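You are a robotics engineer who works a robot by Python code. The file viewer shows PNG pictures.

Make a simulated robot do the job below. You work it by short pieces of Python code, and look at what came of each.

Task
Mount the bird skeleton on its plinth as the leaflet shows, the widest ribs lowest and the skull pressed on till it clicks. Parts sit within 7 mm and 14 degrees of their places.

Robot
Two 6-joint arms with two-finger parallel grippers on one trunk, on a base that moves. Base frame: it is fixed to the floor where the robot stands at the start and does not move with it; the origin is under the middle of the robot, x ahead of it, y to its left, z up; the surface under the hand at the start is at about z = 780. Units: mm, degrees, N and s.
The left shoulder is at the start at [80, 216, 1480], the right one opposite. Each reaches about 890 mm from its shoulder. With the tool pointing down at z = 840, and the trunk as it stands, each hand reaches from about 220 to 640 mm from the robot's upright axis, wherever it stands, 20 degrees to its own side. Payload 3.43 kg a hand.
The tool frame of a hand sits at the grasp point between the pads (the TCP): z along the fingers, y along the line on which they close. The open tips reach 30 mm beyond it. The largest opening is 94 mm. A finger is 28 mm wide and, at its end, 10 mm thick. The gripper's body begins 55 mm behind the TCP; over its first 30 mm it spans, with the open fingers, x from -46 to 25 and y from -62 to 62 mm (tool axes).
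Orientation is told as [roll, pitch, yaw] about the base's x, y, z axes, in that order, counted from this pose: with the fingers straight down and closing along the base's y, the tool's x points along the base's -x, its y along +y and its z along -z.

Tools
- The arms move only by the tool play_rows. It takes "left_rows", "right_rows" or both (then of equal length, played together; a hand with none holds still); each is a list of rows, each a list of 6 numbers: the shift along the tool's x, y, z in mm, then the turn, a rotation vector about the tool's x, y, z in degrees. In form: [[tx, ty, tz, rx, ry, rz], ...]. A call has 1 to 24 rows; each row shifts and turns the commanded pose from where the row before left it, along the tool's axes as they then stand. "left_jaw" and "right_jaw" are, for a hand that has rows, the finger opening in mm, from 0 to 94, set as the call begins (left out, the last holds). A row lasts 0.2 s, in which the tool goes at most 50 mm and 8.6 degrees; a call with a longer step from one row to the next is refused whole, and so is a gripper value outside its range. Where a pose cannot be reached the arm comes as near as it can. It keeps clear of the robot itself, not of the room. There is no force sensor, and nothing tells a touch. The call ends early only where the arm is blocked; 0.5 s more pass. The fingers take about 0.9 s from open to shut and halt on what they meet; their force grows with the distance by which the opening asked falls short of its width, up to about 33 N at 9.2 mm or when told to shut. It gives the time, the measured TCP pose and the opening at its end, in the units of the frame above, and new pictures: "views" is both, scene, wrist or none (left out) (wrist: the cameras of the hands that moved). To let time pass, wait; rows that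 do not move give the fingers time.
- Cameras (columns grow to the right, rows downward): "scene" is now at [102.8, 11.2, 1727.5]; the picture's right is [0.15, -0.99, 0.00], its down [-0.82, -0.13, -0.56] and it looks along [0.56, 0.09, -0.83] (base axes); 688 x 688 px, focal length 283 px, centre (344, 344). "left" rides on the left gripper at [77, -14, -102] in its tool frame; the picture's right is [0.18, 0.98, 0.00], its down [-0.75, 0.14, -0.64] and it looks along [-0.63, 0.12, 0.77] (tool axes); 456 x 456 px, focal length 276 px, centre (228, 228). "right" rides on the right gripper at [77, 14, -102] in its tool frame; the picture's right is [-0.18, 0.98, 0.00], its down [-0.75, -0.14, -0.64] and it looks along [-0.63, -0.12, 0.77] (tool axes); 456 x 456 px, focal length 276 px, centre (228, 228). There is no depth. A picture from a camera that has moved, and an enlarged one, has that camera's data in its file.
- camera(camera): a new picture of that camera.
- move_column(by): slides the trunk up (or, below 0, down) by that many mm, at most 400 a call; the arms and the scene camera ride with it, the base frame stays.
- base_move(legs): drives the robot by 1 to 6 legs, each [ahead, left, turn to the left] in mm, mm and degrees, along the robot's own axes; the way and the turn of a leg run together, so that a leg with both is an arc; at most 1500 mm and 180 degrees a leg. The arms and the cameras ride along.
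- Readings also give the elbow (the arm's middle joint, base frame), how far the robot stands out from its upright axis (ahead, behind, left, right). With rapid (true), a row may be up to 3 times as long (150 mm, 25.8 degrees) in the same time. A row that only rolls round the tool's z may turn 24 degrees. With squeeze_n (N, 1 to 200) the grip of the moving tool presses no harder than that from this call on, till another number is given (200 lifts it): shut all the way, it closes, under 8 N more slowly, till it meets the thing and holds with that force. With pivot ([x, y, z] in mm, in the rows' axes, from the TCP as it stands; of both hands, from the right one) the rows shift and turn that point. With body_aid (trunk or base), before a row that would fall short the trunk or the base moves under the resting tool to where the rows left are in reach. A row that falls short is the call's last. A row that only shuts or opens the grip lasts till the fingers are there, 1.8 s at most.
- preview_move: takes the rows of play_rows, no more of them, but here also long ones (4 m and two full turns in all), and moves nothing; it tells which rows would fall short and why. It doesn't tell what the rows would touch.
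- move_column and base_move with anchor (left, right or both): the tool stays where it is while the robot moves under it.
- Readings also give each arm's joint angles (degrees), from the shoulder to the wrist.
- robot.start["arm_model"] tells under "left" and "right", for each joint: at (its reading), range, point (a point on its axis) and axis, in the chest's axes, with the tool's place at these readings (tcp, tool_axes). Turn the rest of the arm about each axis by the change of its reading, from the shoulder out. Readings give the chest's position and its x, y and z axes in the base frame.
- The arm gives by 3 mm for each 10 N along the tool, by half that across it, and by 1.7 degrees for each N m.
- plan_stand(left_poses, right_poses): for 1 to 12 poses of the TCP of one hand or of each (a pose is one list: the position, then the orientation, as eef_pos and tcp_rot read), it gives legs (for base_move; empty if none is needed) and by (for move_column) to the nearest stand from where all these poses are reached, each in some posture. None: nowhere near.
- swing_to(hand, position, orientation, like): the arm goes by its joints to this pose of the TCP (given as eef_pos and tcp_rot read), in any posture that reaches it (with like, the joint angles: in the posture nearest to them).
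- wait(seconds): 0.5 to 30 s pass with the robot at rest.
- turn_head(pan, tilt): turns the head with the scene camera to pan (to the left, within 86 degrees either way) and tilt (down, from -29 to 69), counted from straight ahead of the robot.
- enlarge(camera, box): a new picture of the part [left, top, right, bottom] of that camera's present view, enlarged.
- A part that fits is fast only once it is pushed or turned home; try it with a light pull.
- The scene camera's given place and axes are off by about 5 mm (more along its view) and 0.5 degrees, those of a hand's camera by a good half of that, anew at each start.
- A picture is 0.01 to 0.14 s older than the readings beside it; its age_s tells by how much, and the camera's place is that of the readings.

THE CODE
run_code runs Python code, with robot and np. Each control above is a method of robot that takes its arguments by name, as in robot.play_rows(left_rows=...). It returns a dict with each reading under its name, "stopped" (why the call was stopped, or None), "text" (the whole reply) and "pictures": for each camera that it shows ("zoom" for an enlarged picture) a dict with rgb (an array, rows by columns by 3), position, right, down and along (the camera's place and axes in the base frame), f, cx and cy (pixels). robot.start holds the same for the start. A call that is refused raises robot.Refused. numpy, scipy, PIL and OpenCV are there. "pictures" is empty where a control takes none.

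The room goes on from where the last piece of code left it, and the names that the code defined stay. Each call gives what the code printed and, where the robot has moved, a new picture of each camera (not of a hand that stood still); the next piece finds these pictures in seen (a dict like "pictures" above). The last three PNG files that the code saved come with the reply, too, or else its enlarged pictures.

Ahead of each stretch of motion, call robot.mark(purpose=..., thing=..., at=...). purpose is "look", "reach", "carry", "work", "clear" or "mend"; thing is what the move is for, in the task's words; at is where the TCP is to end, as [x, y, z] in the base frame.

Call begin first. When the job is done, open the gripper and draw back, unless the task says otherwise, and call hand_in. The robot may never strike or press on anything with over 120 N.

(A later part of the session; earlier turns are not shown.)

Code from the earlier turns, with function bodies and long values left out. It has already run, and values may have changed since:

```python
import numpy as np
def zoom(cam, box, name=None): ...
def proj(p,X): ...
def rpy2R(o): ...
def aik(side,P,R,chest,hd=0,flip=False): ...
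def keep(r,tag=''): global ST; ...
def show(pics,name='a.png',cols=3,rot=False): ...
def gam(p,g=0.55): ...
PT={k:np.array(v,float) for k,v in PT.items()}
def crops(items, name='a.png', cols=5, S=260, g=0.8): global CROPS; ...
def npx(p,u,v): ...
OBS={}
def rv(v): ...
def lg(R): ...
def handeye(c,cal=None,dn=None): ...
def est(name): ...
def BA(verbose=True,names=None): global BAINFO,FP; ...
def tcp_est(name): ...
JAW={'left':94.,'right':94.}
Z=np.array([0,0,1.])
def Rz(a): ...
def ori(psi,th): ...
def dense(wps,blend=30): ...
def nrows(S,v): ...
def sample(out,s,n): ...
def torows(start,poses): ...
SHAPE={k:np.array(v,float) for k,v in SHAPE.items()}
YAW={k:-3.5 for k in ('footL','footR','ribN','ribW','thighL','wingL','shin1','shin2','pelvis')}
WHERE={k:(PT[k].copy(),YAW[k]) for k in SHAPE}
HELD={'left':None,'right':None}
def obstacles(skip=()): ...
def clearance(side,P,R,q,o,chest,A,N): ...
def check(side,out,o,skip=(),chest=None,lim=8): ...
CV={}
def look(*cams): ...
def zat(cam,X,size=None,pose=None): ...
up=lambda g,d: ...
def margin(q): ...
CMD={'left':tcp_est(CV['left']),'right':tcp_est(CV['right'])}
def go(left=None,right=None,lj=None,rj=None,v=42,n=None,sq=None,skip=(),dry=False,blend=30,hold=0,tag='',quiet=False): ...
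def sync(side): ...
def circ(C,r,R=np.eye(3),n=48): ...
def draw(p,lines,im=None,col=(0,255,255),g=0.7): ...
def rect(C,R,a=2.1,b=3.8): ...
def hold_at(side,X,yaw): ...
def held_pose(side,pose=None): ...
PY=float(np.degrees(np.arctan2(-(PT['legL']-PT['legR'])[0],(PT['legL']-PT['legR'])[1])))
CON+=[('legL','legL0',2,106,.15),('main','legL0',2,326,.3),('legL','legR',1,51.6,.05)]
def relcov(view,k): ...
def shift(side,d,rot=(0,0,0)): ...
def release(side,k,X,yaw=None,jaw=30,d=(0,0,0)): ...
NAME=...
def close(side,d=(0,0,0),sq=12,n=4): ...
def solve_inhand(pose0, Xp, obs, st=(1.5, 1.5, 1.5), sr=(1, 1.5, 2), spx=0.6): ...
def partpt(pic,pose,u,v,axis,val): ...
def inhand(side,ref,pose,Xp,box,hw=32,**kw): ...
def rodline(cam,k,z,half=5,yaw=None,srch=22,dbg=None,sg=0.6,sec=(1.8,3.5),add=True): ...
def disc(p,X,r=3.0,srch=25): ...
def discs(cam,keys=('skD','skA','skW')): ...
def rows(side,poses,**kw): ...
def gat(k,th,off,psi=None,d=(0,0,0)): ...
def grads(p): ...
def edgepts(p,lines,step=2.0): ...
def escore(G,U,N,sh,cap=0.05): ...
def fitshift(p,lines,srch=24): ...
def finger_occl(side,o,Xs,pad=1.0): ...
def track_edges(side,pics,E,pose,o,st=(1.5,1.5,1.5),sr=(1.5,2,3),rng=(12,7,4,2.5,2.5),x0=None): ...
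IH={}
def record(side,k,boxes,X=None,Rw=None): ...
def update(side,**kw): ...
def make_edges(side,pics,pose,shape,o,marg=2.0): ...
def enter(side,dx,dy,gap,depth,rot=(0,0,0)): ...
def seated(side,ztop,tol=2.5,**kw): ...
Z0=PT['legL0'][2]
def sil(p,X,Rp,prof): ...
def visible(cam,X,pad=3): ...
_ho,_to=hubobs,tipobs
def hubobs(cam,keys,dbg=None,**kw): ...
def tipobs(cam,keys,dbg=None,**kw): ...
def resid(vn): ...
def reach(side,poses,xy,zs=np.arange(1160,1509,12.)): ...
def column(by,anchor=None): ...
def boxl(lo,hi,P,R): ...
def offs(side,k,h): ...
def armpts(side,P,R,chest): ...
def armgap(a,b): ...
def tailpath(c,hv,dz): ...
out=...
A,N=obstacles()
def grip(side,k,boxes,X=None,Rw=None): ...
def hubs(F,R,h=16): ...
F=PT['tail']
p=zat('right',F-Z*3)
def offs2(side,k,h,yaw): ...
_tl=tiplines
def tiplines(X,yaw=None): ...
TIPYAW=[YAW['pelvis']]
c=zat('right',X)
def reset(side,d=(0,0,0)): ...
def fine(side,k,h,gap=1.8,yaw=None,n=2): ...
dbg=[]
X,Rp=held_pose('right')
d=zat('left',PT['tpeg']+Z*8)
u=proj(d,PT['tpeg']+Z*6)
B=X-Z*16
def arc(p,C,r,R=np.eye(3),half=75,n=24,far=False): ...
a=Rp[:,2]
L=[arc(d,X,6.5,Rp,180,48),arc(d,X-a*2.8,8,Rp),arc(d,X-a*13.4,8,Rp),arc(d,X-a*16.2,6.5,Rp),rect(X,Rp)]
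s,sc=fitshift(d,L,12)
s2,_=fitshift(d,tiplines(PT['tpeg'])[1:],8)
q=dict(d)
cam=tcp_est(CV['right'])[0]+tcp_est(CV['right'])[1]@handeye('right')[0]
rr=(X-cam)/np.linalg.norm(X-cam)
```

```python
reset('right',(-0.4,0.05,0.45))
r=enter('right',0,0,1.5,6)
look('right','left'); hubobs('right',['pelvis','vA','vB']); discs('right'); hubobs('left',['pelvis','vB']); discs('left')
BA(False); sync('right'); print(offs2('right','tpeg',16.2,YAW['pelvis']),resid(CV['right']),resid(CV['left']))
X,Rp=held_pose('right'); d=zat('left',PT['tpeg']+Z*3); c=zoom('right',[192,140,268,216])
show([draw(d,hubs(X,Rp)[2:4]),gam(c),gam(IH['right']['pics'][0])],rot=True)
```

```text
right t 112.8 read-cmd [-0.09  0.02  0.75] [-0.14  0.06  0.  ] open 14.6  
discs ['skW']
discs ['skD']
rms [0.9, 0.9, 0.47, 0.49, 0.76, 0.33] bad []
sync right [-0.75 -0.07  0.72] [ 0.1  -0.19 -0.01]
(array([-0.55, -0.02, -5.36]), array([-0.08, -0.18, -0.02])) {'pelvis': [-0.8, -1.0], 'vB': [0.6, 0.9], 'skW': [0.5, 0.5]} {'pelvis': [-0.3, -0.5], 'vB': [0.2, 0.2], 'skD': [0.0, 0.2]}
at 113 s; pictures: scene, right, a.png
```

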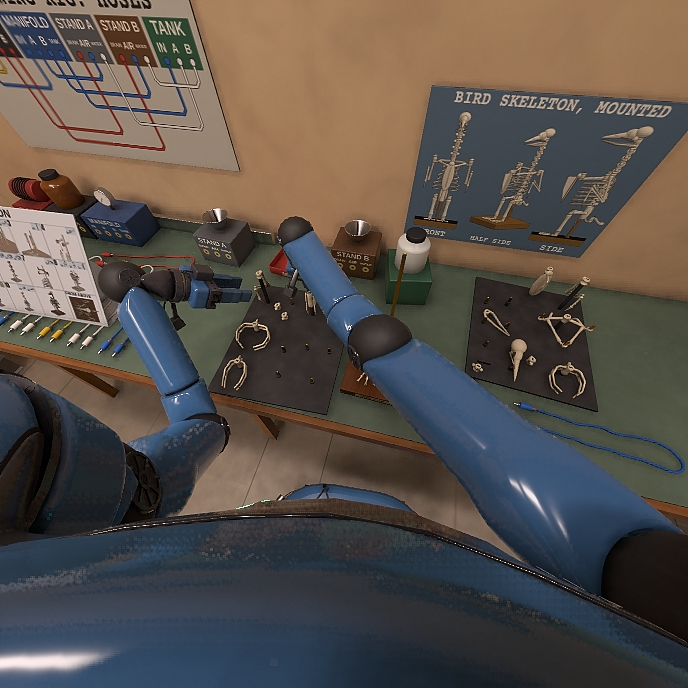

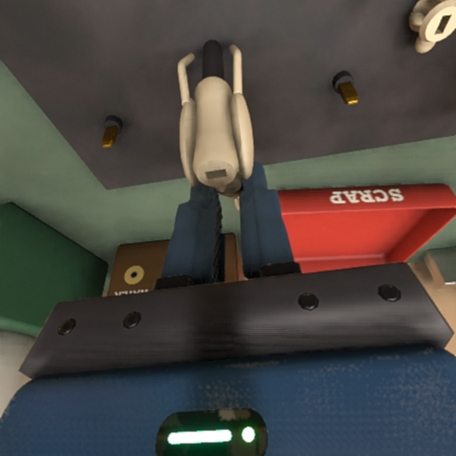

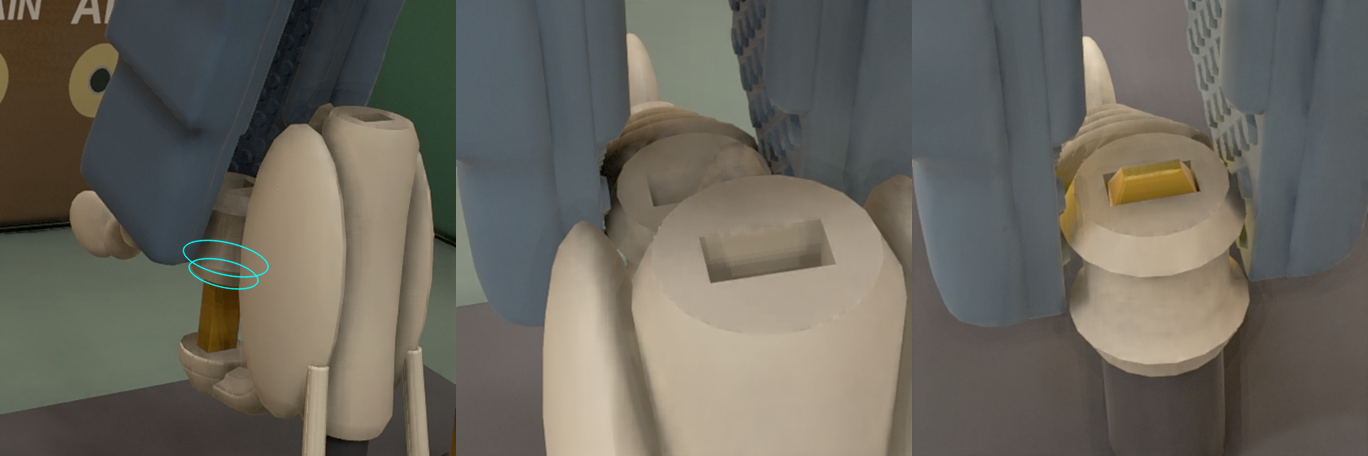

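```python
r=go(right=[shift('right',[0.4,0,-12.4])],n=3,skip=('pelvis','post_pelvis'))
d=zat('left',PT['tpeg']-Z*3); c=zoom('right',[192,140,268,216])
show([gam(d),gam(c)],rot=True)
```

```text
right joint margin 8.1  {}
right t 113.7 read-cmd [ 0.26 -0.06 -0.77] [-0.24  0.25  0.01] open 14.6 chest z 1201.4
at 114 s; pictures: scene, right, a.png
```

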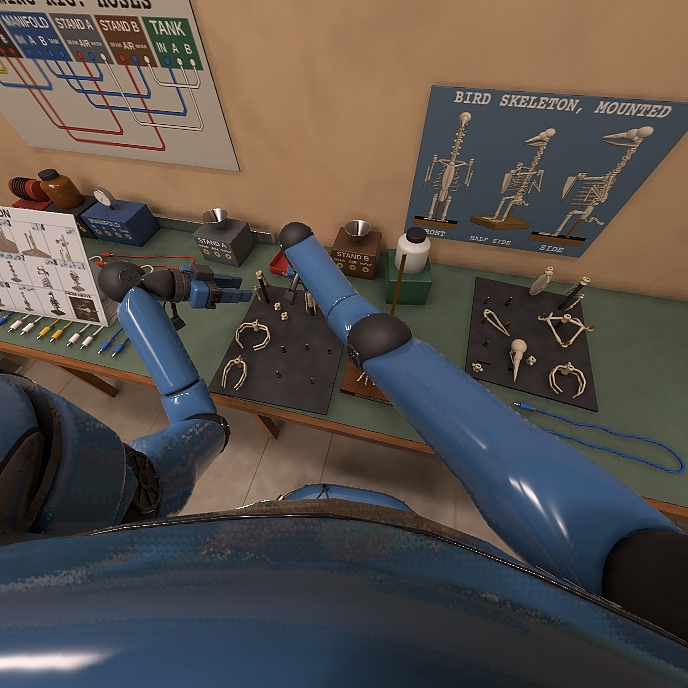

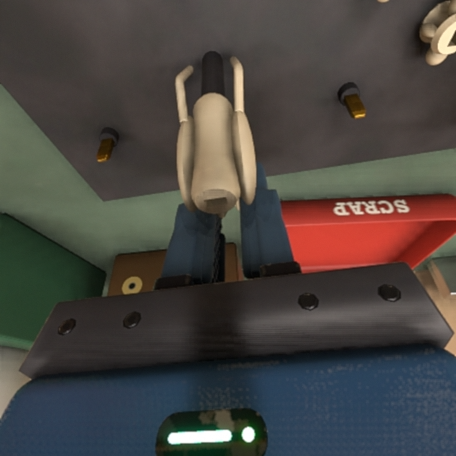

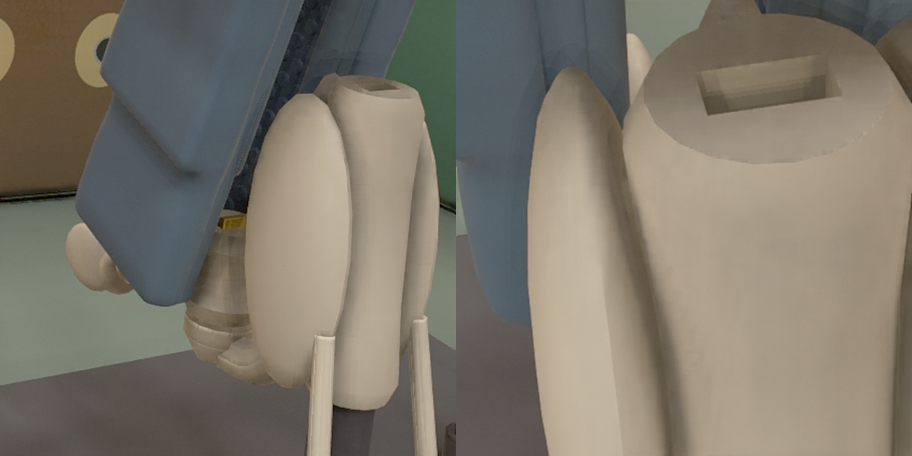

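```python
release('right','tail',PT['tpeg']-Z*2,yaw=YAW['pelvis'],jaw=27)
column(276,'left')
look('left','right','scene'); 
PT['pelvis2']=PT['pelvis'].copy(); YAW['pelvis2']=YAW['pelvis']
dbg=[]; hubobs('left',['pelvis2','vB'],dbg); discs('left'); hubobs('scene',['ribN','ribW','vA','vB','pelvis2','vC','vD','jaw','girdle','ribM'],dbg,srch=10); discs('scene')
CON+=[('pelvis2','pelvis',0,0,.4),('pelvis2','pelvis',1,0,.3),('pelvis2','pelvis',2,0,.15)]
BA(False); sync('left'); sync('right'); print(PT['pelvis2']-PT['pelvis'])
crops(dbg,'b.png',S=110,g=1,cols=12)
show([gam(zat('left',PT['pelvis']+[25,0,-38],110))],rot=True)
ch=np.array(ST['chest position']); res=[]
for az in (50,58,66,74,82):
  for zc in (1000,1040,1080,1120):
    for rg in (300,340):
      for dth in (0,8):
        cam=np.r_[PT['main'][:2]-rg*np.array([np.cos(np.radians(az)),np.sin(np.radians(az))]),zc]; el=np.degrees(np.arctan2(1135-zc,rg)); R=ori(az+7,52+el+dth); P=cam-R@handeye('right')[0]
        res.append((round(margin(aik('right',P,R,ch)),1),az,zc,rg,round(52+el+dth),P.round().tolist()))
for x in sorted(res,reverse=True)[:10]: print(x)
print([x for x in sorted(res,reverse=True) if x[1]>=66][:4])
```

```text
released 114.4 26.6
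left read-cmd [-0.57  0.76 -2.18] [0.01 0.01 0.11]
right read-cmd [-0.44 -0.36 -1.17] [-0.14  0.25  0.04]
t 119.0 chest [127.1, 181.7, 1474.5] 
discs ['skD', 'skA', 'skW']
discs []
rms [0.9, 0.89, 1.0, 0.49, 0.77, 0.33] bad [(('r1', 'vD'), [-0.4, 2.6]), (('s52', 'vC'), [8.1, -14.7]), (('s52', 'vD'), [-10.2, 11.6])]
sync left [-0.05 -0.08 -1.66] [-0.04 -0.05  0.03]
sync right [-0.09  0.31 -1.19] [-0.15  0.27 -0.01]
[ 0.31 -0.1   0.01]
(np.float64(10.9), 66, 1000, 300, 76, [554.0, -13.0, 1054.0])
(np.float64(10.2), 58, 1120, 300, 63, [536.0, 7.0, 1145.0])
(np.float64(9.9), 66, 1040, 300, 70, [556.0, -8.0, 1079.0])
(np.float64(9.3), 66, 1040, 300, 78, [554.0, -14.0, 1096.0])
(np.float64(9.2), 66, 1000, 300, 84, [552.0, -21.0, 1070.0])
(np.float64(9.2), 58, 1120, 300, 55, [537.0, 9.0, 1126.0])
(np.float64(9.1), 50, 1120, 300, 55, [518.0, 23.0, 1126.0])
(np.float64(8.0), 58, 1080, 300, 62, [536.0, 7.0, 1104.0])
(np.float64(7.8), 66, 1080, 300, 70, [556.0, -8.0, 1121.0])
(np.float64(7.4), 66, 1080, 300, 62, [557.0, -4.0, 1104.0])
[(np.float64(10.9), 66, 1000, 300, 76, [554.0, -13.0, 1054.0]), (np.float64(9.9), 66, 1040, 300, 70, [556.0, -8.0, 1079.0]), (np.float64(9.3), 66, 1040, 300, 78, [554.0, -14.0, 1096.0]), (np.float64(9.2), 66, 1000, 300, 84, [552.0, -21.0, 1070.0])]
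at 119 s; pictures: scene, right, b.png, a.png
```

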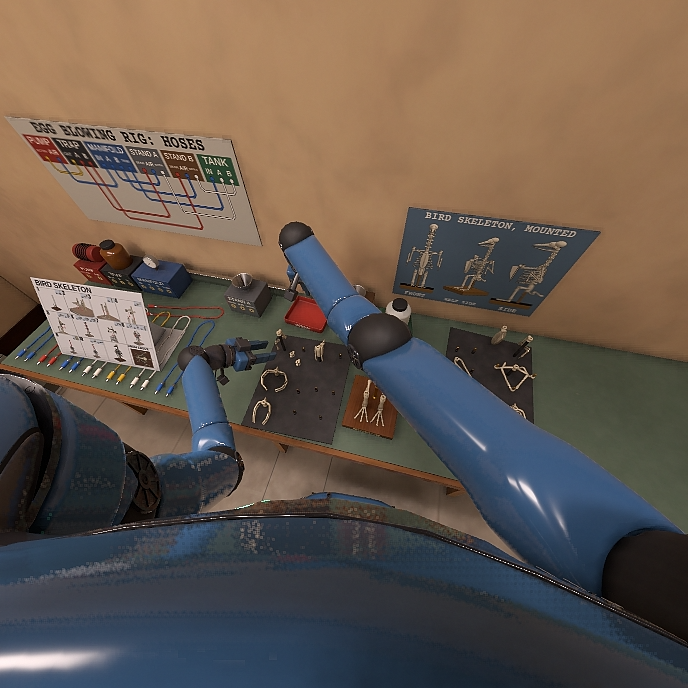

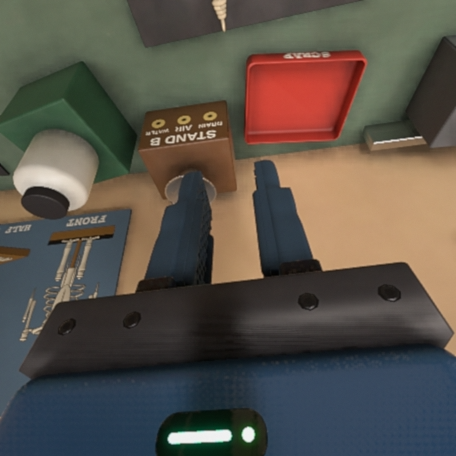

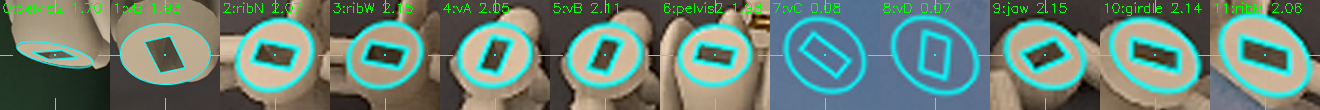

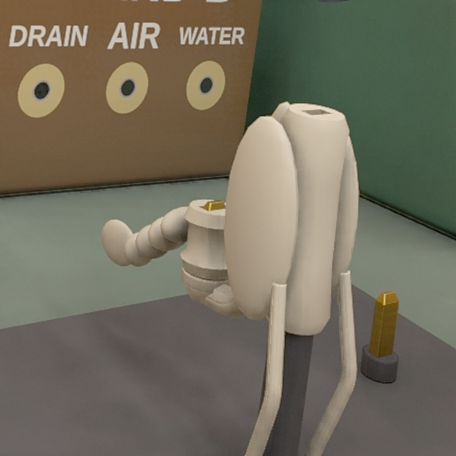

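```python
del OBS['s52','vC'],OBS['s52','vD']
def _ho(cam,keys,dbg=None,srch=24,sg=0.7,top=7.0,thr=0.6):
    for k in keys:
        p=zat(cam,PT[k]); L=[rect(PT[k],Rz(YAW[k]))]*2+[circ(PT[k],top)]; s,sc=fitshift(p,L,srch); u=proj(p,PT[k])+s
        if sc>(thr if cam!='scene' else 1.3): OBS[CV[cam],k]=np.r_[(u[0]-p['cx'])/p['f'],(u[1]-p['cy'])/p['f'],sg]
        else: print('no fit',cam,k,round(sc,2))
        if dbg is not None:
            q=dict(p); q['cx']+=s[0]; q['cy']+=s[1]; q['rgb']=draw(q,L[1:],g=0.8); dbg.append((f'{k} {sc:.2f}',q,u,p['f']*11/np.linalg.norm(PT[k]-p['position'])))
BA(False); print(PT['pelvis2']-PT['pelvis']); sync('left')
tl_=SHAPE['tail'].copy(); tl_[:,:3]+=[32.4,0,-36]; SHAPE['pelvis2']=np.vstack([SHAPE['pelvis'],tl_]); WHERE.pop('tail'); WHERE.pop('pelvis'); WHERE['pelvis2']=(PT['pelvis2'].copy(),YAW['pelvis']); NAME['pelvis2']='pelvis with tail'
def go2(left,right,lj=None,rj=None,n=None,lspan=(0,1),rspan=(0,1),skip=(),dry=False,v=42):
    pl={'left':dense([CMD['left']]+list(left)),'right':dense([CMD['right']]+list(right))}; jw={'left':lj,'right':rj}; sp={'left':lspan,'right':rspan}
    for s in pl: check(s,pl[s][0],JAW[s] if jw[s] is None else jw[s],skip)
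    n=n or min(24,max(int(np.ceil(nrows(pl[s][1][-1],v)/(sp[s][1]-sp[s][0]))) for s in pl)); kw={}; ps={}
    for s in pl:
        a=int(round(sp[s][0]*n)); b=int(round(sp[s][1]*n)); q=sample(*pl[s],b-a); ps[s]=[CMD[s]]*a+q+[q[-1]]*(n-b); kw[s+'_rows']=torows(CMD[s],ps[s])
    ch=np.array(ST['chest position']); gaps=[armgap(armpts('left',*a,ch),armpts('right',*b,ch)) for a,b in zip(ps['left'],ps['right'])]
    t=robot.preview_move(**kw)['text']; print('rows',n,'arm gap',round(min(gaps)),'at',int(np.argmin(gaps)),t)
    if dry: return
    assert 'every row is in reach' in t and min(gaps)>15
    for s in pl:
        if jw[s] is not None: kw[s+'_jaw']=jw[s]; JAW[s]=jw[s]
    r=keep(robot.play_rows(**kw))
    for s in pl:
        CMD[s]=pl[s][0][-1]; print(s,'t',r['time'],'read-cmd',np.array(r[s+'_eef_pos'])-CMD[s][0],lg(rpy2R(r[s+'_tcp_rot'])@CMD[s][1].T),'open',r[s+'_opening'])
    if r['stopped'] or 'out of reach' in r['text']: print(r['text']); raise Exception('fell short')
gP=gat('pelvis2',46,(2.6,0,10.8))
WR=(np.array([553.,-18,1075]),ori(72,70))
LW=[(gP[0]+[-30,40,58],ori(-12,48),40),up(gP,36)]
RW=[(np.array([640.,290,1125]),ori(22,34),60),(np.array([556.,170,1108]),ori(48,52),60),WR]
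go2(LW,RW,lj=42,lspan=(0.5,1),dry=True)
```

```text
rms [0.89, 0.89, 0.46, 0.5, 0.77, 0.34] bad []
[ 0.26 -0.07  0.01]
sync left [-0.01 -0.01 -0.  ] [ 0. -0.  0.]
left joint margin 21.4  {}
right joint margin 6.7  {}
rows 17 arm gap 193 at 2 every row is in reach
at 119 s; pictures: scene
```

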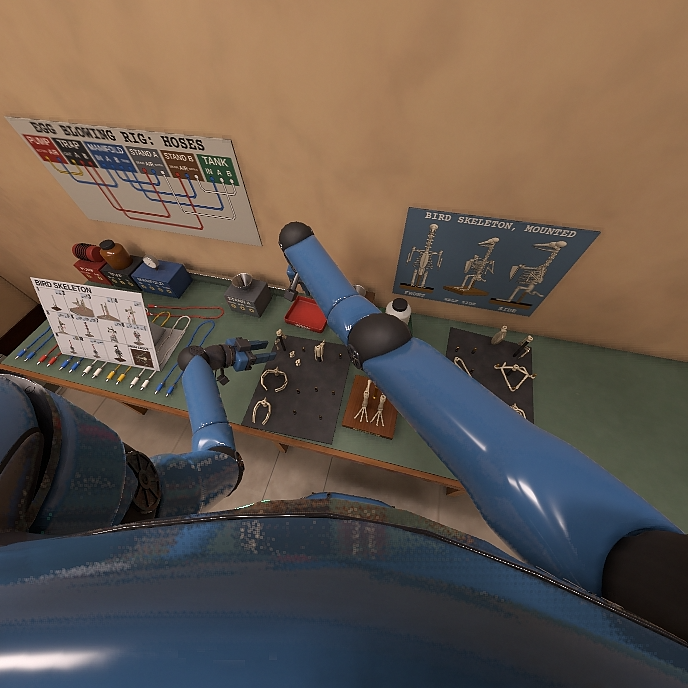

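```python
RW=[(np.array([635.,295,1125]),ori(22,34),60),(np.array([540.,170,1108]),ori(48,52),60),WR]
out,s=dense([CMD['right']]+RW); A,N=obstacles(); mc=min(min(v[0] for v in clearance('right',*o,None,88,None,A,N).values()) for o in out[::2]); print(mc); assert mc>20
robot.mark(purpose='reach',thing='pelvis',at=gP[0].round(1).tolist())
go2(LW,RW,lj=42,rj=88,lspan=(0.45,1))
look('left','right'); dbg=[]; hubobs('left',['pelvis2','vA','vB'],dbg); discs('left'); TIPYAW[0]=PY; tipobs('right',['main'],dbg); rodline('right','main',1000,dbg=dbg); BA(False); sync('left'); sync('right')
r=go(left=[gP:=gat('pelvis2',46,(2.6,0,10.8))],v=18,skip=('pelvis2','post_pelvis'))
look('left'); hubobs('left',['pelvis2','vA','vB'],dbg); discs('left'); BA(False); sync('left')
F=PT['pelvis2']; print(CMD['left'][1].T@(F-CMD['left'][0]),relcov(CV['left'],'pelvis2'),F-PT['pelvis'])
crops(dbg,'b.png',S=140,g=1,cols=9); p=zat('left',F-Z*38,190); show([draw(p,[circ(F,7),circ(F-Z*50,7)])],rot=True)
```

```text
15.502810020529147
Traceback (most recent call last):
  File "code85", line 2, in <module>
    out,s=dense([CMD['right']]+RW); A,N=obstacles(); mc=min(min(v[0] for v in clearance('right',*o,None,88,None,A,N).values()) for o in out[::2]); print(mc); assert mc>20
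                                                                                                                                                                     ^^^^^
AssertionError
at 119 s; pictures: none, as the robot has not moved
```

```python
RW=[(np.array([620.,305,1128]),ori(26,34),60),(np.array([528.,165,1112]),ori(52,52),60),(np.array([535.,40,1088]),ori(68,66),30),WR]
out,s=dense([CMD['right']]+RW); A,N=obstacles(); cl=[min(((v[0],k,i) for k,v in clearance('right',*o,None,88,None,A,N).items())) for i,o in enumerate(out)]; print(min(cl),len(out)); assert min(cl)[0]>20
robot.mark(purpose='reach',thing='pelvis',at=gP[0].round(1).tolist())
go2(LW,RW,lj=42,rj=88,lspan=(0.45,1))
look('left','right'); dbg=[]; hubobs('left',['pelvis2','vA','vB'],dbg); discs('left'); TIPYAW[0]=PY; tipobs('right',['main'],dbg); rodline('right','main',1000,dbg=dbg); BA(False); sync('left'); sync('right')
r=go(left=[gP:=gat('pelvis2',46,(2.6,0,10.8))],v=18,skip=('pelvis2','post_pelvis'))
look('left'); hubobs('left',['pelvis2','vA','vB'],dbg); discs('left'); BA(False); sync('left')
F=PT['pelvis2']; print(CMD['left'][1].T@(F-CMD['left'][0]),relcov(CV['left'],'pelvis2'),F-PT['pelvis'])
crops(dbg,'b.png',S=140,g=1,cols=9); p=zat('left',F-Z*38,190); show([draw(p,[circ(F,7),circ(F-Z*50,7)])],rot=True)
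```

```text
(np.float64(25.89163177670908), 'fingB', 82) 130
left joint margin 21.4  {}
right joint margin 6.7  {}
rows 18 arm gap 188 at 3 every row is in reach
left t 123.3 read-cmd [-1.53 -1.33 -0.49] [-0.07  0.    0.03] open 43.4
right t 123.3 read-cmd [-1.9  0.1  0.5] [ 0.23  0.07 -0.32] open 87.5
discs ['skD', 'skA', 'skW']
rms [0.89, 0.9, 0.48, 0.5, 0.78, 0.33] bad [(('l53', 'skD'), [-0.1, 3.2])]
sync left [-0.52 -0.34 -0.75] [-0.03 -0.08  0.17]
sync right [-1.92 -0.37  0.76] [ 0.23  0.05 -0.31]
left joint margin 33.0  {}
left t 124.4 read-cmd [ 0.07 -0.86  0.72] [ 0.   0.  -0.4] open 42.2 chest z 1474.4
discs ['skA', 'skW']
rms [0.9, 0.9, 0.48, 0.52, 0.77, 0.34] bad [(('l53', 'skD'), [-0.2, 3.1])]
sync left [-0.36 -0.78  0.85] [-0.08  0.03 -0.28]
[ 3.09  0.91 11.78] [0.22 0.06 0.07] [ 0.28 -0.01 -0.13]
at 124 s; pictures: scene, right, left, b.png, a.png
```

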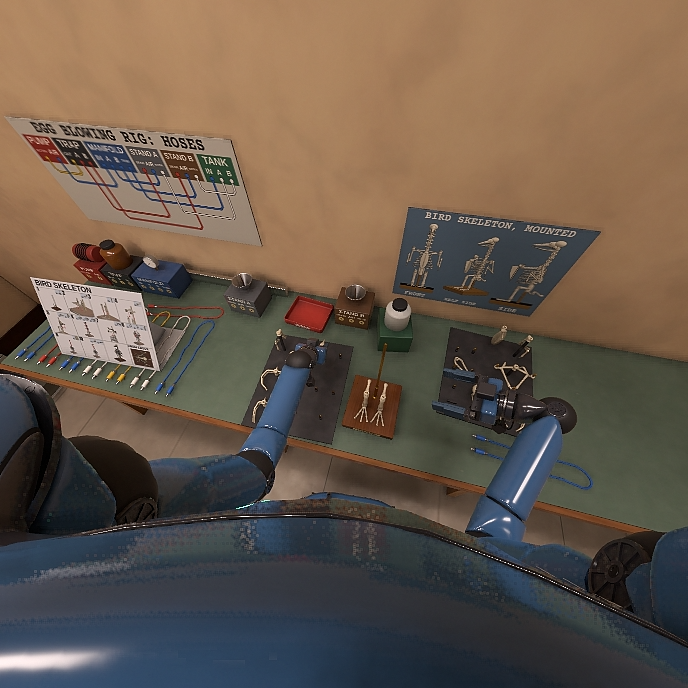

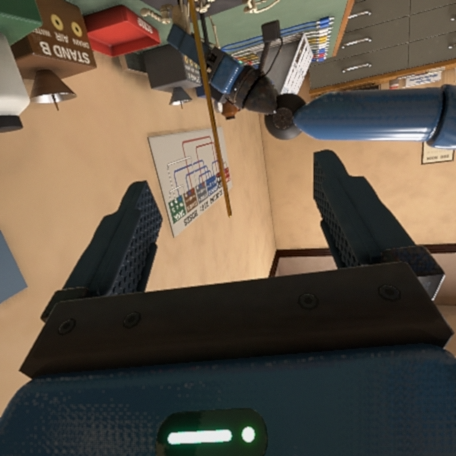

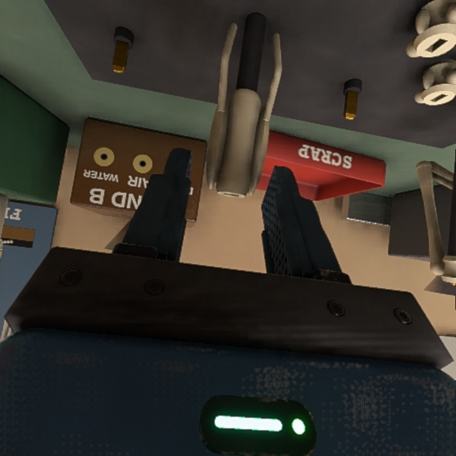

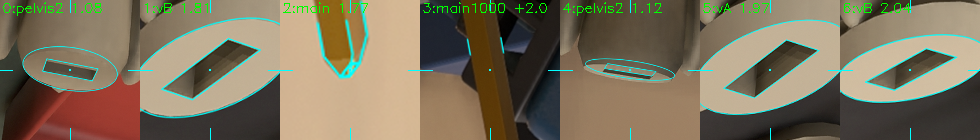

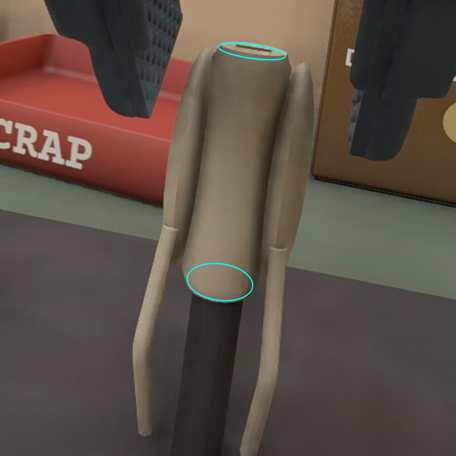

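```python
del OBS['l53','skD']
close('left',(0.3,0.9,-1.0),sq=14)
look('left'); dbg=[]; hubobs('left',['vA','vB']); discs('left',['skA','skW'])
PT['pelvis3']=PT['pelvis2'].copy(); YAW['pelvis3']=YAW['pelvis']; CON+=[('pelvis3','pelvis2',0,0,.3),('pelvis3','pelvis2',1,0,.4),('pelvis3','pelvis2',2,0,.15)]
_ho('left',['pelvis3'],dbg,srch=14); BA(False); sync('left'); print(PT['pelvis3']-PT['pelvis2'],resid(CV['left']))
SHAPE['pelvisV']=SHAPE['pelvis2']
grip('left','pelvis2',[[200,70,276,146],[196,135,272,211],[200,8,290,98]],X=PT['pelvis3'],Rw=Rz(YAW['pelvis'])@rv([0,0.35,0]))
X,Rp=held_pose('left'); p=zat('left',X-Z*38,190); p2=zat('left',X-Z*15)
show([draw(p,[circ(X,7,Rp),circ(X-Rp[:,2]*50,7,Rp)]),draw(p2,[circ(X,7,Rp),rect(X,Rp)])],rot=True)
```

```text
closed 125.7 28.6
discs ['skA', 'skW']
rms [0.89, 0.9, 0.46, 0.5, 0.78, 0.43] bad []
sync left [-0.04  0.45  0.58] [ 0.06 -0.01 -0.11]
[0.19 0.74 0.26] {'vA': [-0.1, 0.6], 'vB': [0.3, -0.4], 'skA': [0.2, 0.3], 'skW': [-0.2, 0.2], 'pelvis3': [-0.1, -0.5]}
in hand [ 2.63  0.28 11.27]
at 126 s; pictures: scene, left, a.png
```

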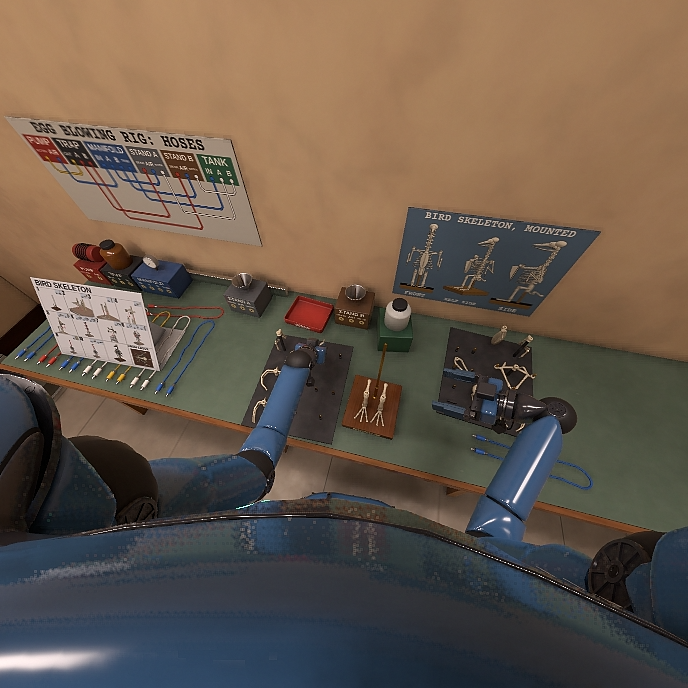

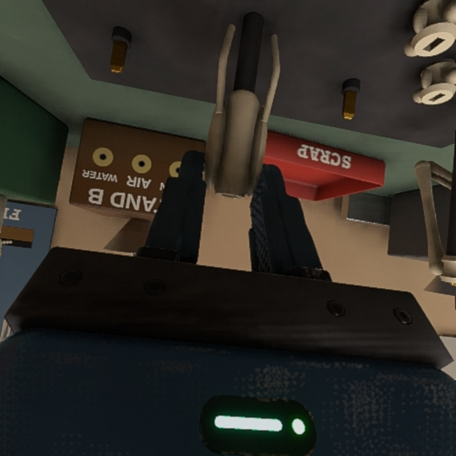

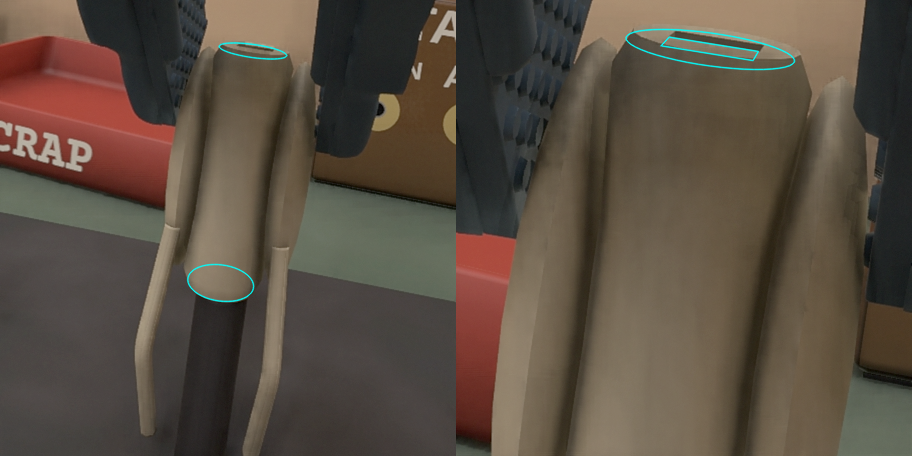

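```python
print([k for k in OBS if k[1] in('pelvis2','pelvis3')])
del OBS['l54','pelvis2']
OBS[CV['left'],'pelvis3']=np.r_[npx(p2,455-261,455-41.3),0.8]
CON[:]=[c for c in CON if not (c[0]=='pelvis2' and c[2]==0)]+[('pelvis2','pelvis',0,0,1.2)]
BA(False); sync('left'); print(PT['pelvis2']-PT['pelvis'],PT['pelvis3']-PT['pelvis2'],resid(CV['left']),resid('l53'),resid('l52'))
dx=(PT['pelvis3']-PT['pelvis'])[0]; dy=(PT['pelvis3']-PT['pelvis'])[1]
grip('left','pelvis2',[[200,70,276,146],[196,135,272,211],[200,8,290,98]],X=PT['pelvis3'],Rw=Rz(YAW['pelvis'])@rv([-np.degrees(dy/50)*.5,np.degrees(dx/50),0]))
X,Rp=held_pose('left'); p=zat('left',X-Z*45); p2=zat('left',X-Z*15); pr=zat('right',X-Z*35) if visible('right',X-Z*45) else p2
show([draw(p,[circ(X-Rp[:,2]*47,8.4,Rp),circ(X-Rp[:,2]*50,7,Rp)]),draw(p2,[circ(X,7,Rp),rect(X,Rp)]),gam(pr)],rot=True)
```

```text
[('l52', 'pelvis2'), ('s52', 'pelvis2'), ('l53', 'pelvis2'), ('l54', 'pelvis2'), ('l55', 'pelvis3')]
rms [0.88, 0.9, 0.46, 0.49, 0.78, 0.45] bad []
sync left [ 0.06  0.06 -0.16] [-0.   -0.04 -0.02]
[ 0.24 -0.02  0.13] [0.3  0.33 0.39] {'vA': [-0.0, 0.4], 'vB': [0.2, -0.1], 'skA': [0.1, 0.3], 'skW': [-0.2, 0.3], 'pelvis3': [0.0, -0.9]} {'pelvis2': [0.0, 0.3], 'vB': [-0.1, -0.3], 'skA': [0.3, 0.1], 'skW': [-0.0, -0.3]} {'pelvis2': [-0.0, 0.4], 'vB': [0.4, 0.3], 'skD': [0.0, -0.1], 'skA': [-0.0, -0.2], 'skW': [-0.4, -0.3]}
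in hand [ 2.2  -0.24 10.88]
at 126 s; pictures: a.png
```

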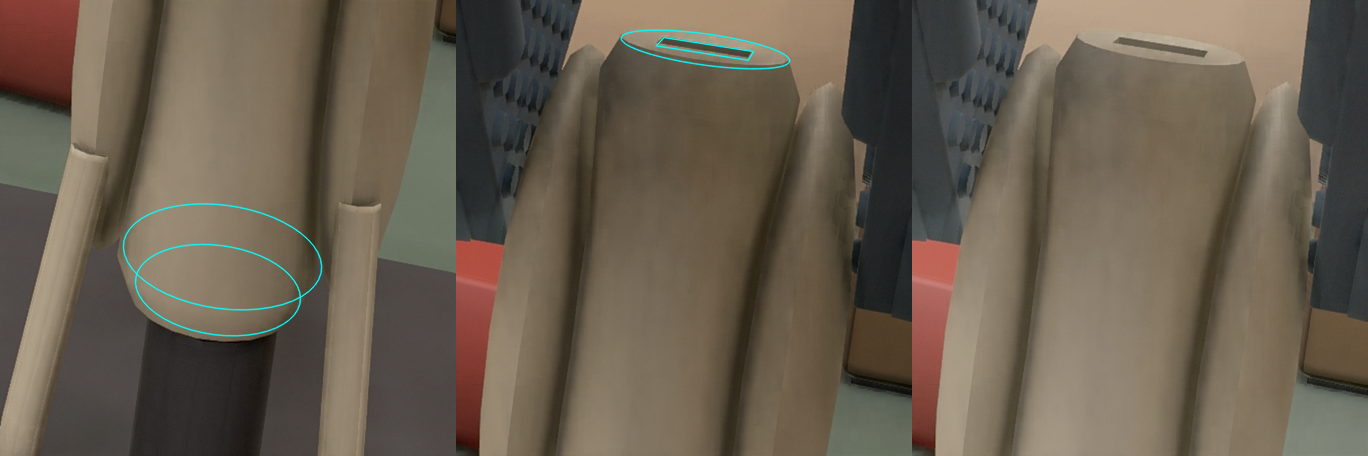

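```python
grip('left','pelvis2',[[200,70,276,146],[196,135,272,211],[200,8,290,98]],X=PT['pelvis3']-Z*0.2,Rw=Rz(YAW['pelvis'])@rv([0.25,0.6,0]))
HP=50.3
hv=hold_at('left',PT['main']+Z*(HP+7),PY)
robot.mark(purpose='carry',thing='pelvis with tail',at=hold_at('left',np.r_[PT['main'][:2],Z0+125],PY)[0].round(1).tolist())
c=CMD['left']
W=[(*up(c,120),55),(*hold_at('left',[655,250,1215],-6),55),(*up(hv,42),18),hv]
r=go(left=W,v=36,skip=('post_pelvis',))
look('left','right','scene'); ims=update('left',st=(.2,.6,.3),sr=(1.5,1.5,1.5)); dbg=[]
tipobs('left',['main'],dbg); print(rodline('left','main',1090,dbg=dbg)); discs('left'); tipobs('right',['main'],dbg); rodline('right','main',1000,dbg=dbg); discs('right')
BA(False); sync('left'); print(offs2('left','main',HP,PY),relcov(CV['left'],'main'))
crops(dbg,'b.png',S=140,g=1,cols=9)
X,Rp=held_pose('left'); d=zat('right',PT['main']+Z*22,100); B=X-Rp[:,2]*HP
show([ims[0],draw(d,[circ(B,7,Rp),circ(B+Rp[:,2]*3,8.4,Rp),circ(X,7,Rp)]),gam(d)],rot=True)
```

```text
in hand [ 2.35 -0.24 11.02] 
left joint margin 11.0  {'held': (4.1, 'main', 0.99)}
left t 129.8 read-cmd [ 2.14 -0.79  1.1 ] [0.17 0.3  0.39] open 28.6 chest z 1475.6
in-hand change [ 0.03 -0.01 -0.01  0.04 -0.14  0.05] sd [0.14 0.03 0.03 0.03 0.14 0.06] n 4457 of 4672
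(np.float64(-6.375), np.float64(-2.25), np.float64(83.70173723178019))
discs ['skD', 'skA', 'skW']
discs []
rms [0.87, 0.89, 0.46, 0.49, 0.77, 0.46] bad []
sync left [ 2.4  -0.88  1.38] [0.12 0.23 0.45]
(array([ 2.42, -0.4 ,  8.56]), array([0.14, 0.1 , 0.5 ])) [0.35 0.04 0.23]
at 130 s; pictures: scene, left, b.png, a.png
```

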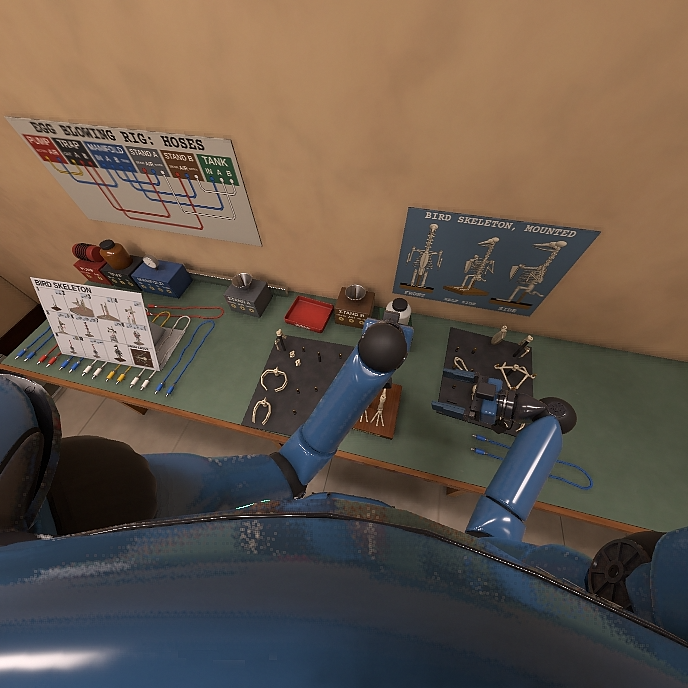

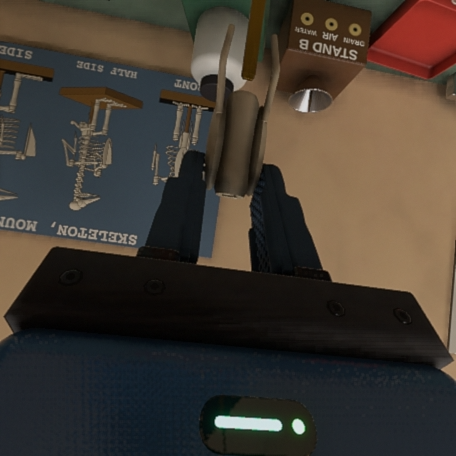

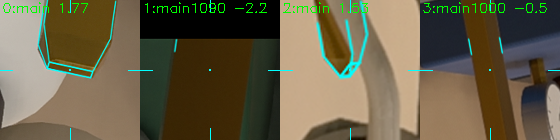

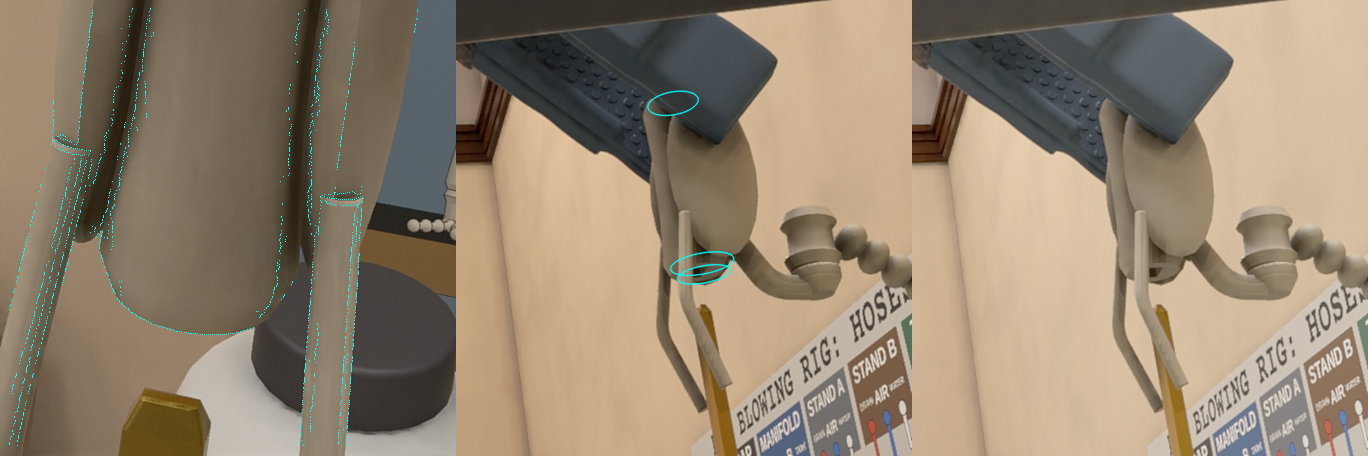

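```python
def side_view(cam,side,h,rb=7,rf=8.4,hw=70,S=420,tip='main',yaw=None):
    global SV
    X,Rp=held_pose(side); B=X-Rp[:,2]*h; d=zat(cam,B-Z*2); u=proj(d,B-Z*2)
    L=[circ(B,rb,Rp),circ(B+Rp[:,2]*3,rf,Rp),rect(B,Rp)]
    crops([('model',dict(d,rgb=draw(d,tiplines(PT[tip],yaw)[:1],draw(d,L),(255,0,0))),u,hw),('raw',dict(d,rgb=gam(d,.7)),u,hw)],S=S,g=1); k=S/(2*hw)
    c=est(CV[side])[0]; rr=(B-c)/np.linalg.norm(B-c); J=np.array([(proj(d,B+Rz(PY)@v)-proj(d,B))*k for v in np.eye(3)])
    print('B px',(proj(d,B)-u)*k+S/2,'tip px',(proj(d,PT[tip])-u)*k+S/2,'per mm xyz',J.round(1).tolist(),'ray',Rz(PY).T@rr,((proj(d,B+rr)-proj(d,B))*k).round(1))
side_view('right','left',HP)
```

```text
B px [215.19 238.21] tip px [229.57 111.54] per mm xyz [[-14.4, 1.1], [3.7, -5.4], [2.6, 14.1]] ray [ 0.87  0.1  -0.49] [-13.4  -6.5]
at 130 s; pictures: a.png
```

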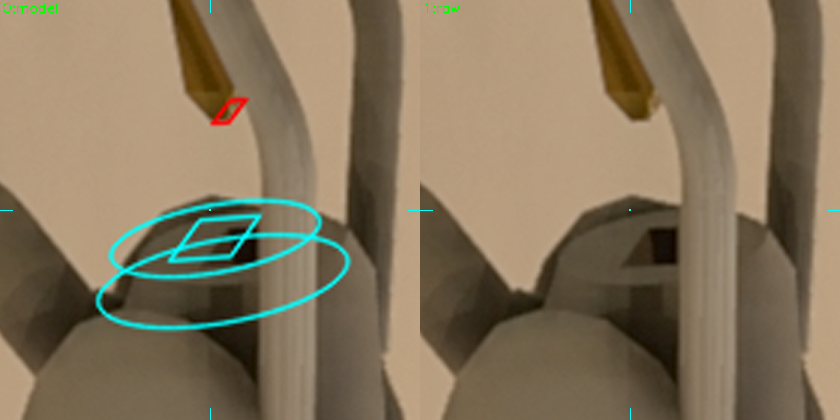

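```python
def repose(side,d=(0,0,0),rot=(0,0,0)):
    # change the belief of the in-hand pose while keeping the recorded outline where it is in the picture
    I=IH[side]; p0,R0_=I['pose']; p1=p0+R0_@np.array(d,float); R1=R0_@rv(rot)
    I['E']=[(((a@R0_.T+p0)-p1)@R1,((b@R0_.T+p0)-p1)@R1) for a,b in I['E']]; I['pose']=(p1,R1); I['x']=np.zeros(6); HELD[side]=(I['k'],p1,R1)
repose('left',(0,0,0.3),(0,2.55,0)); HP=50.0
print(offs2('left','main',HP,PY))
fine('left','main',HP,2.2,n=3)
look('left'); dbg=[]; print(rodline('left','main',1105,dbg=dbg)); discs('left'); tipobs('left',['main'],dbg) if False else None
BA(False); sync('left'); print(offs2('left','main',HP,PY))
side_view('right','left',HP)
```

```text
(array([ 0.04, -0.45,  9.23]), array([0.08, 2.79, 0.45]))
left t 130.8 read-cmd [-0.65  0.45 -0.69] [-0.19 -0.31 -0.21] open 28.6  
(np.float64(2.875), np.float64(-1.75), np.float64(85.61424217425477))
discs ['skD', 'skA']
rms [0.87, 0.89, 0.46, 0.49, 0.78, 0.46] bad []
sync left [-0.1   0.02 -1.12] [-0.05 -0.32 -0.11]
(array([ 0.23, -0.03,  1.14]), array([-0.01, -0.33, -0.11]))
B px [215.2  238.68] tip px [215.66 221.97] per mm xyz [[-14.5, 1.2], [3.7, -5.1], [2.6, 14.3]] ray [ 0.89  0.09 -0.45] [-13.8  -5.7]
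at 131 s; pictures: scene, left, a.png
```

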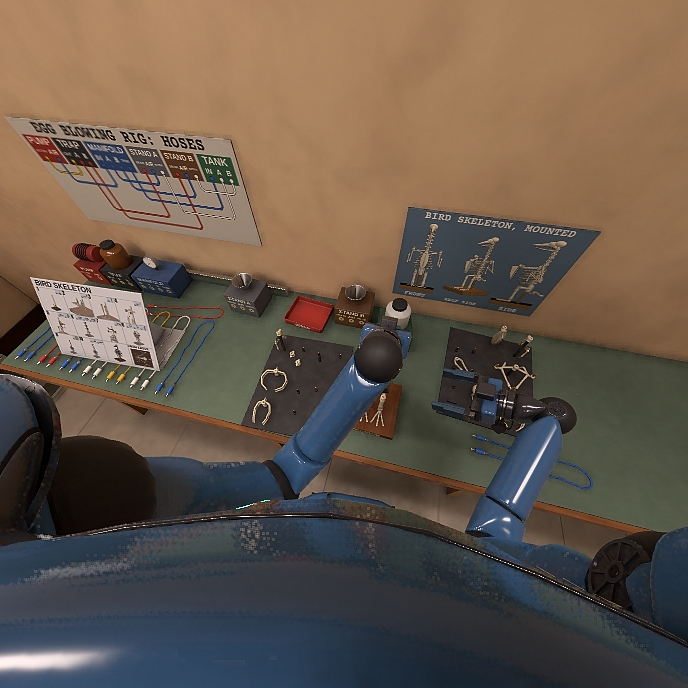

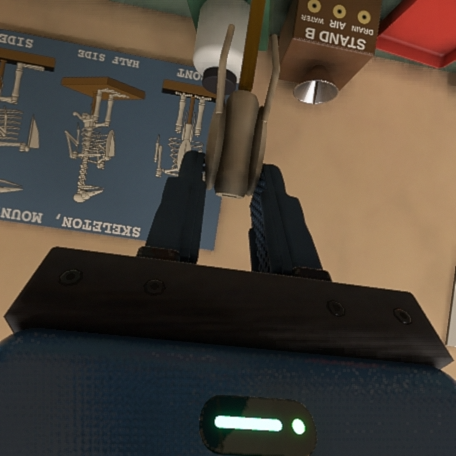

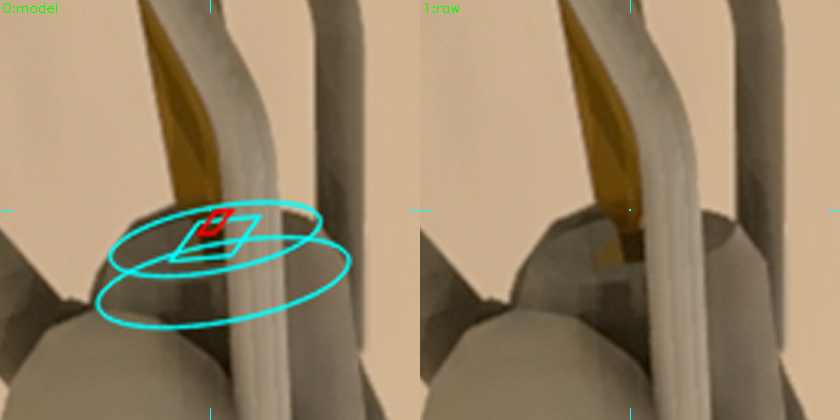

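```python
r=enter('left',0.45,0,1.4,10,(0,0.2,0))
look('left'); print(rodline('left','main',1098)); discs('left')
BA(False); sync('left'); ims=update('left',st=(.3,.6,1.5),sr=(1.5,2,1.5)); print(offs2('left','main',HP,PY))
side_view('right','left',HP,hw=110,S=330)
```

```text
left t 132.3 read-cmd [0.77 0.7  0.5 ] [-0.13  0.61 -0.07] open 28.6  
(np.float64(-2.25), np.float64(0.0), np.float64(84.04834075093737))
discs ['skD', 'skA', 'skW']
rms [0.88, 0.89, 0.46, 0.48, 0.77, 0.45] bad []
sync left [-0.14 -0.01  0.66] [-0.06  0.42 -0.05]
in-hand change [ 0.16 -0.1   0.23  0.12  1.02 -0.  ] sd [0.17 0.03 0.04 0.04 0.17 0.06] n 4385 of 4672
(array([-0.8 , -0.2 , -9.37]), array([-0.  ,  1.31, -0.17]))
B px [167.65 179.67] tip px [174.43 247.6 ] per mm xyz [[-7.3, 0.7], [1.9, -2.4], [1.3, 7.3]] ray [ 0.88  0.09 -0.46] [-6.9 -2.9]
at 132 s; pictures: scene, left, a.png
```

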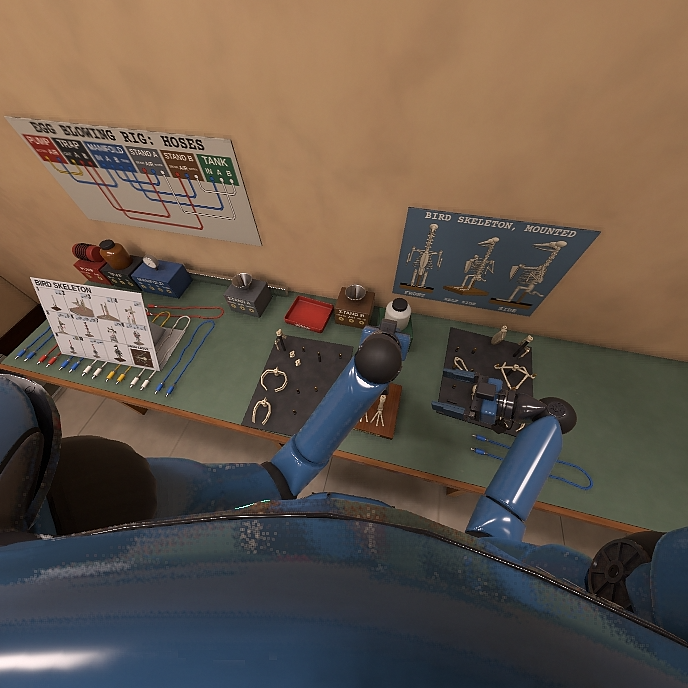

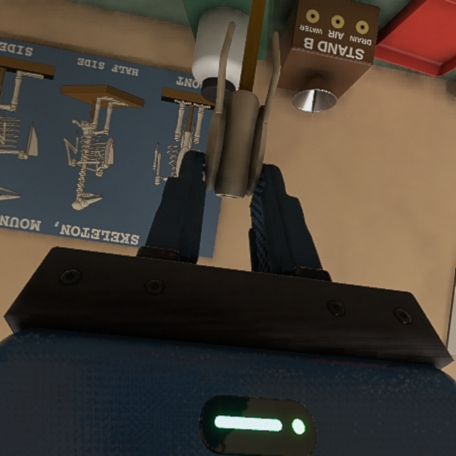

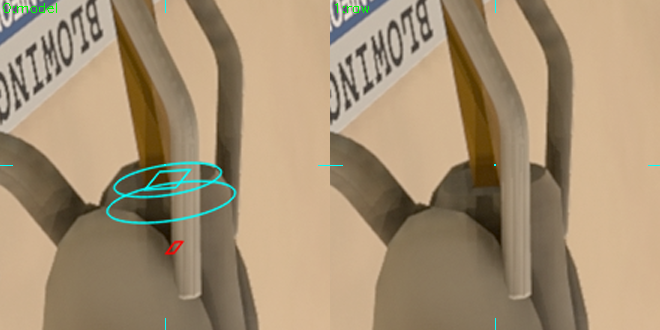

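```python
X,Rp=held_pose('left'); dz=X[2]-(Z0+125)-12
r=go(left=[shift('left',[-0.4,0.1,-dz],[0,-0.3,0.1])],v=20,skip=('main',))
look('left'); dbg=[]; discs('left'); print(rodline('left','main',Z0+150,dbg=dbg)); hubobs('left',['vC']); tipobs('left',['legL','legR'],dbg)
BA(False); sync('left'); ims=update('left',st=(.5,.6,1.5),sr=(1.5,2,1.5)); X,Rp=held_pose('left'); print(Rz(PY).T@(X-np.r_[PT['main'][:2],Z0+125]),lg(Rp@Rz(PY).T))
crops(dbg,'b.png',S=140,g=1,cols=9); show([gam(zoom('left',[130,20,350,240]))],rot=True)
```

```text
left joint margin 10.6  {'held': (5.6, 'thighR', 0.88)}
left t 135.7 read-cmd [ 0.94  0.86 -1.62] [ 0.   -0.32 -0.06] open 28.6 chest z 1475.6
discs ['skD', 'skA', 'skW']
(np.float64(11.0), np.float64(-1.0), np.float64(86.20615912793619))
rms [0.89, 0.89, 0.47, 0.48, 0.77, 0.45] bad []
sync left [ 0.53  0.4  -1.55] [ 0.09 -0.25 -0.09]
in-hand change [-0.02 -0.19  0.15  0.25  0.55 -0.1 ] sd [0.2  0.04 0.04 0.04 0.19 0.06] n 4070 of 4672
[ 0.29  0.24 10.4 ] [ 0.29  0.27 -0.25]
at 136 s; pictures: scene, left, b.png, a.png
```

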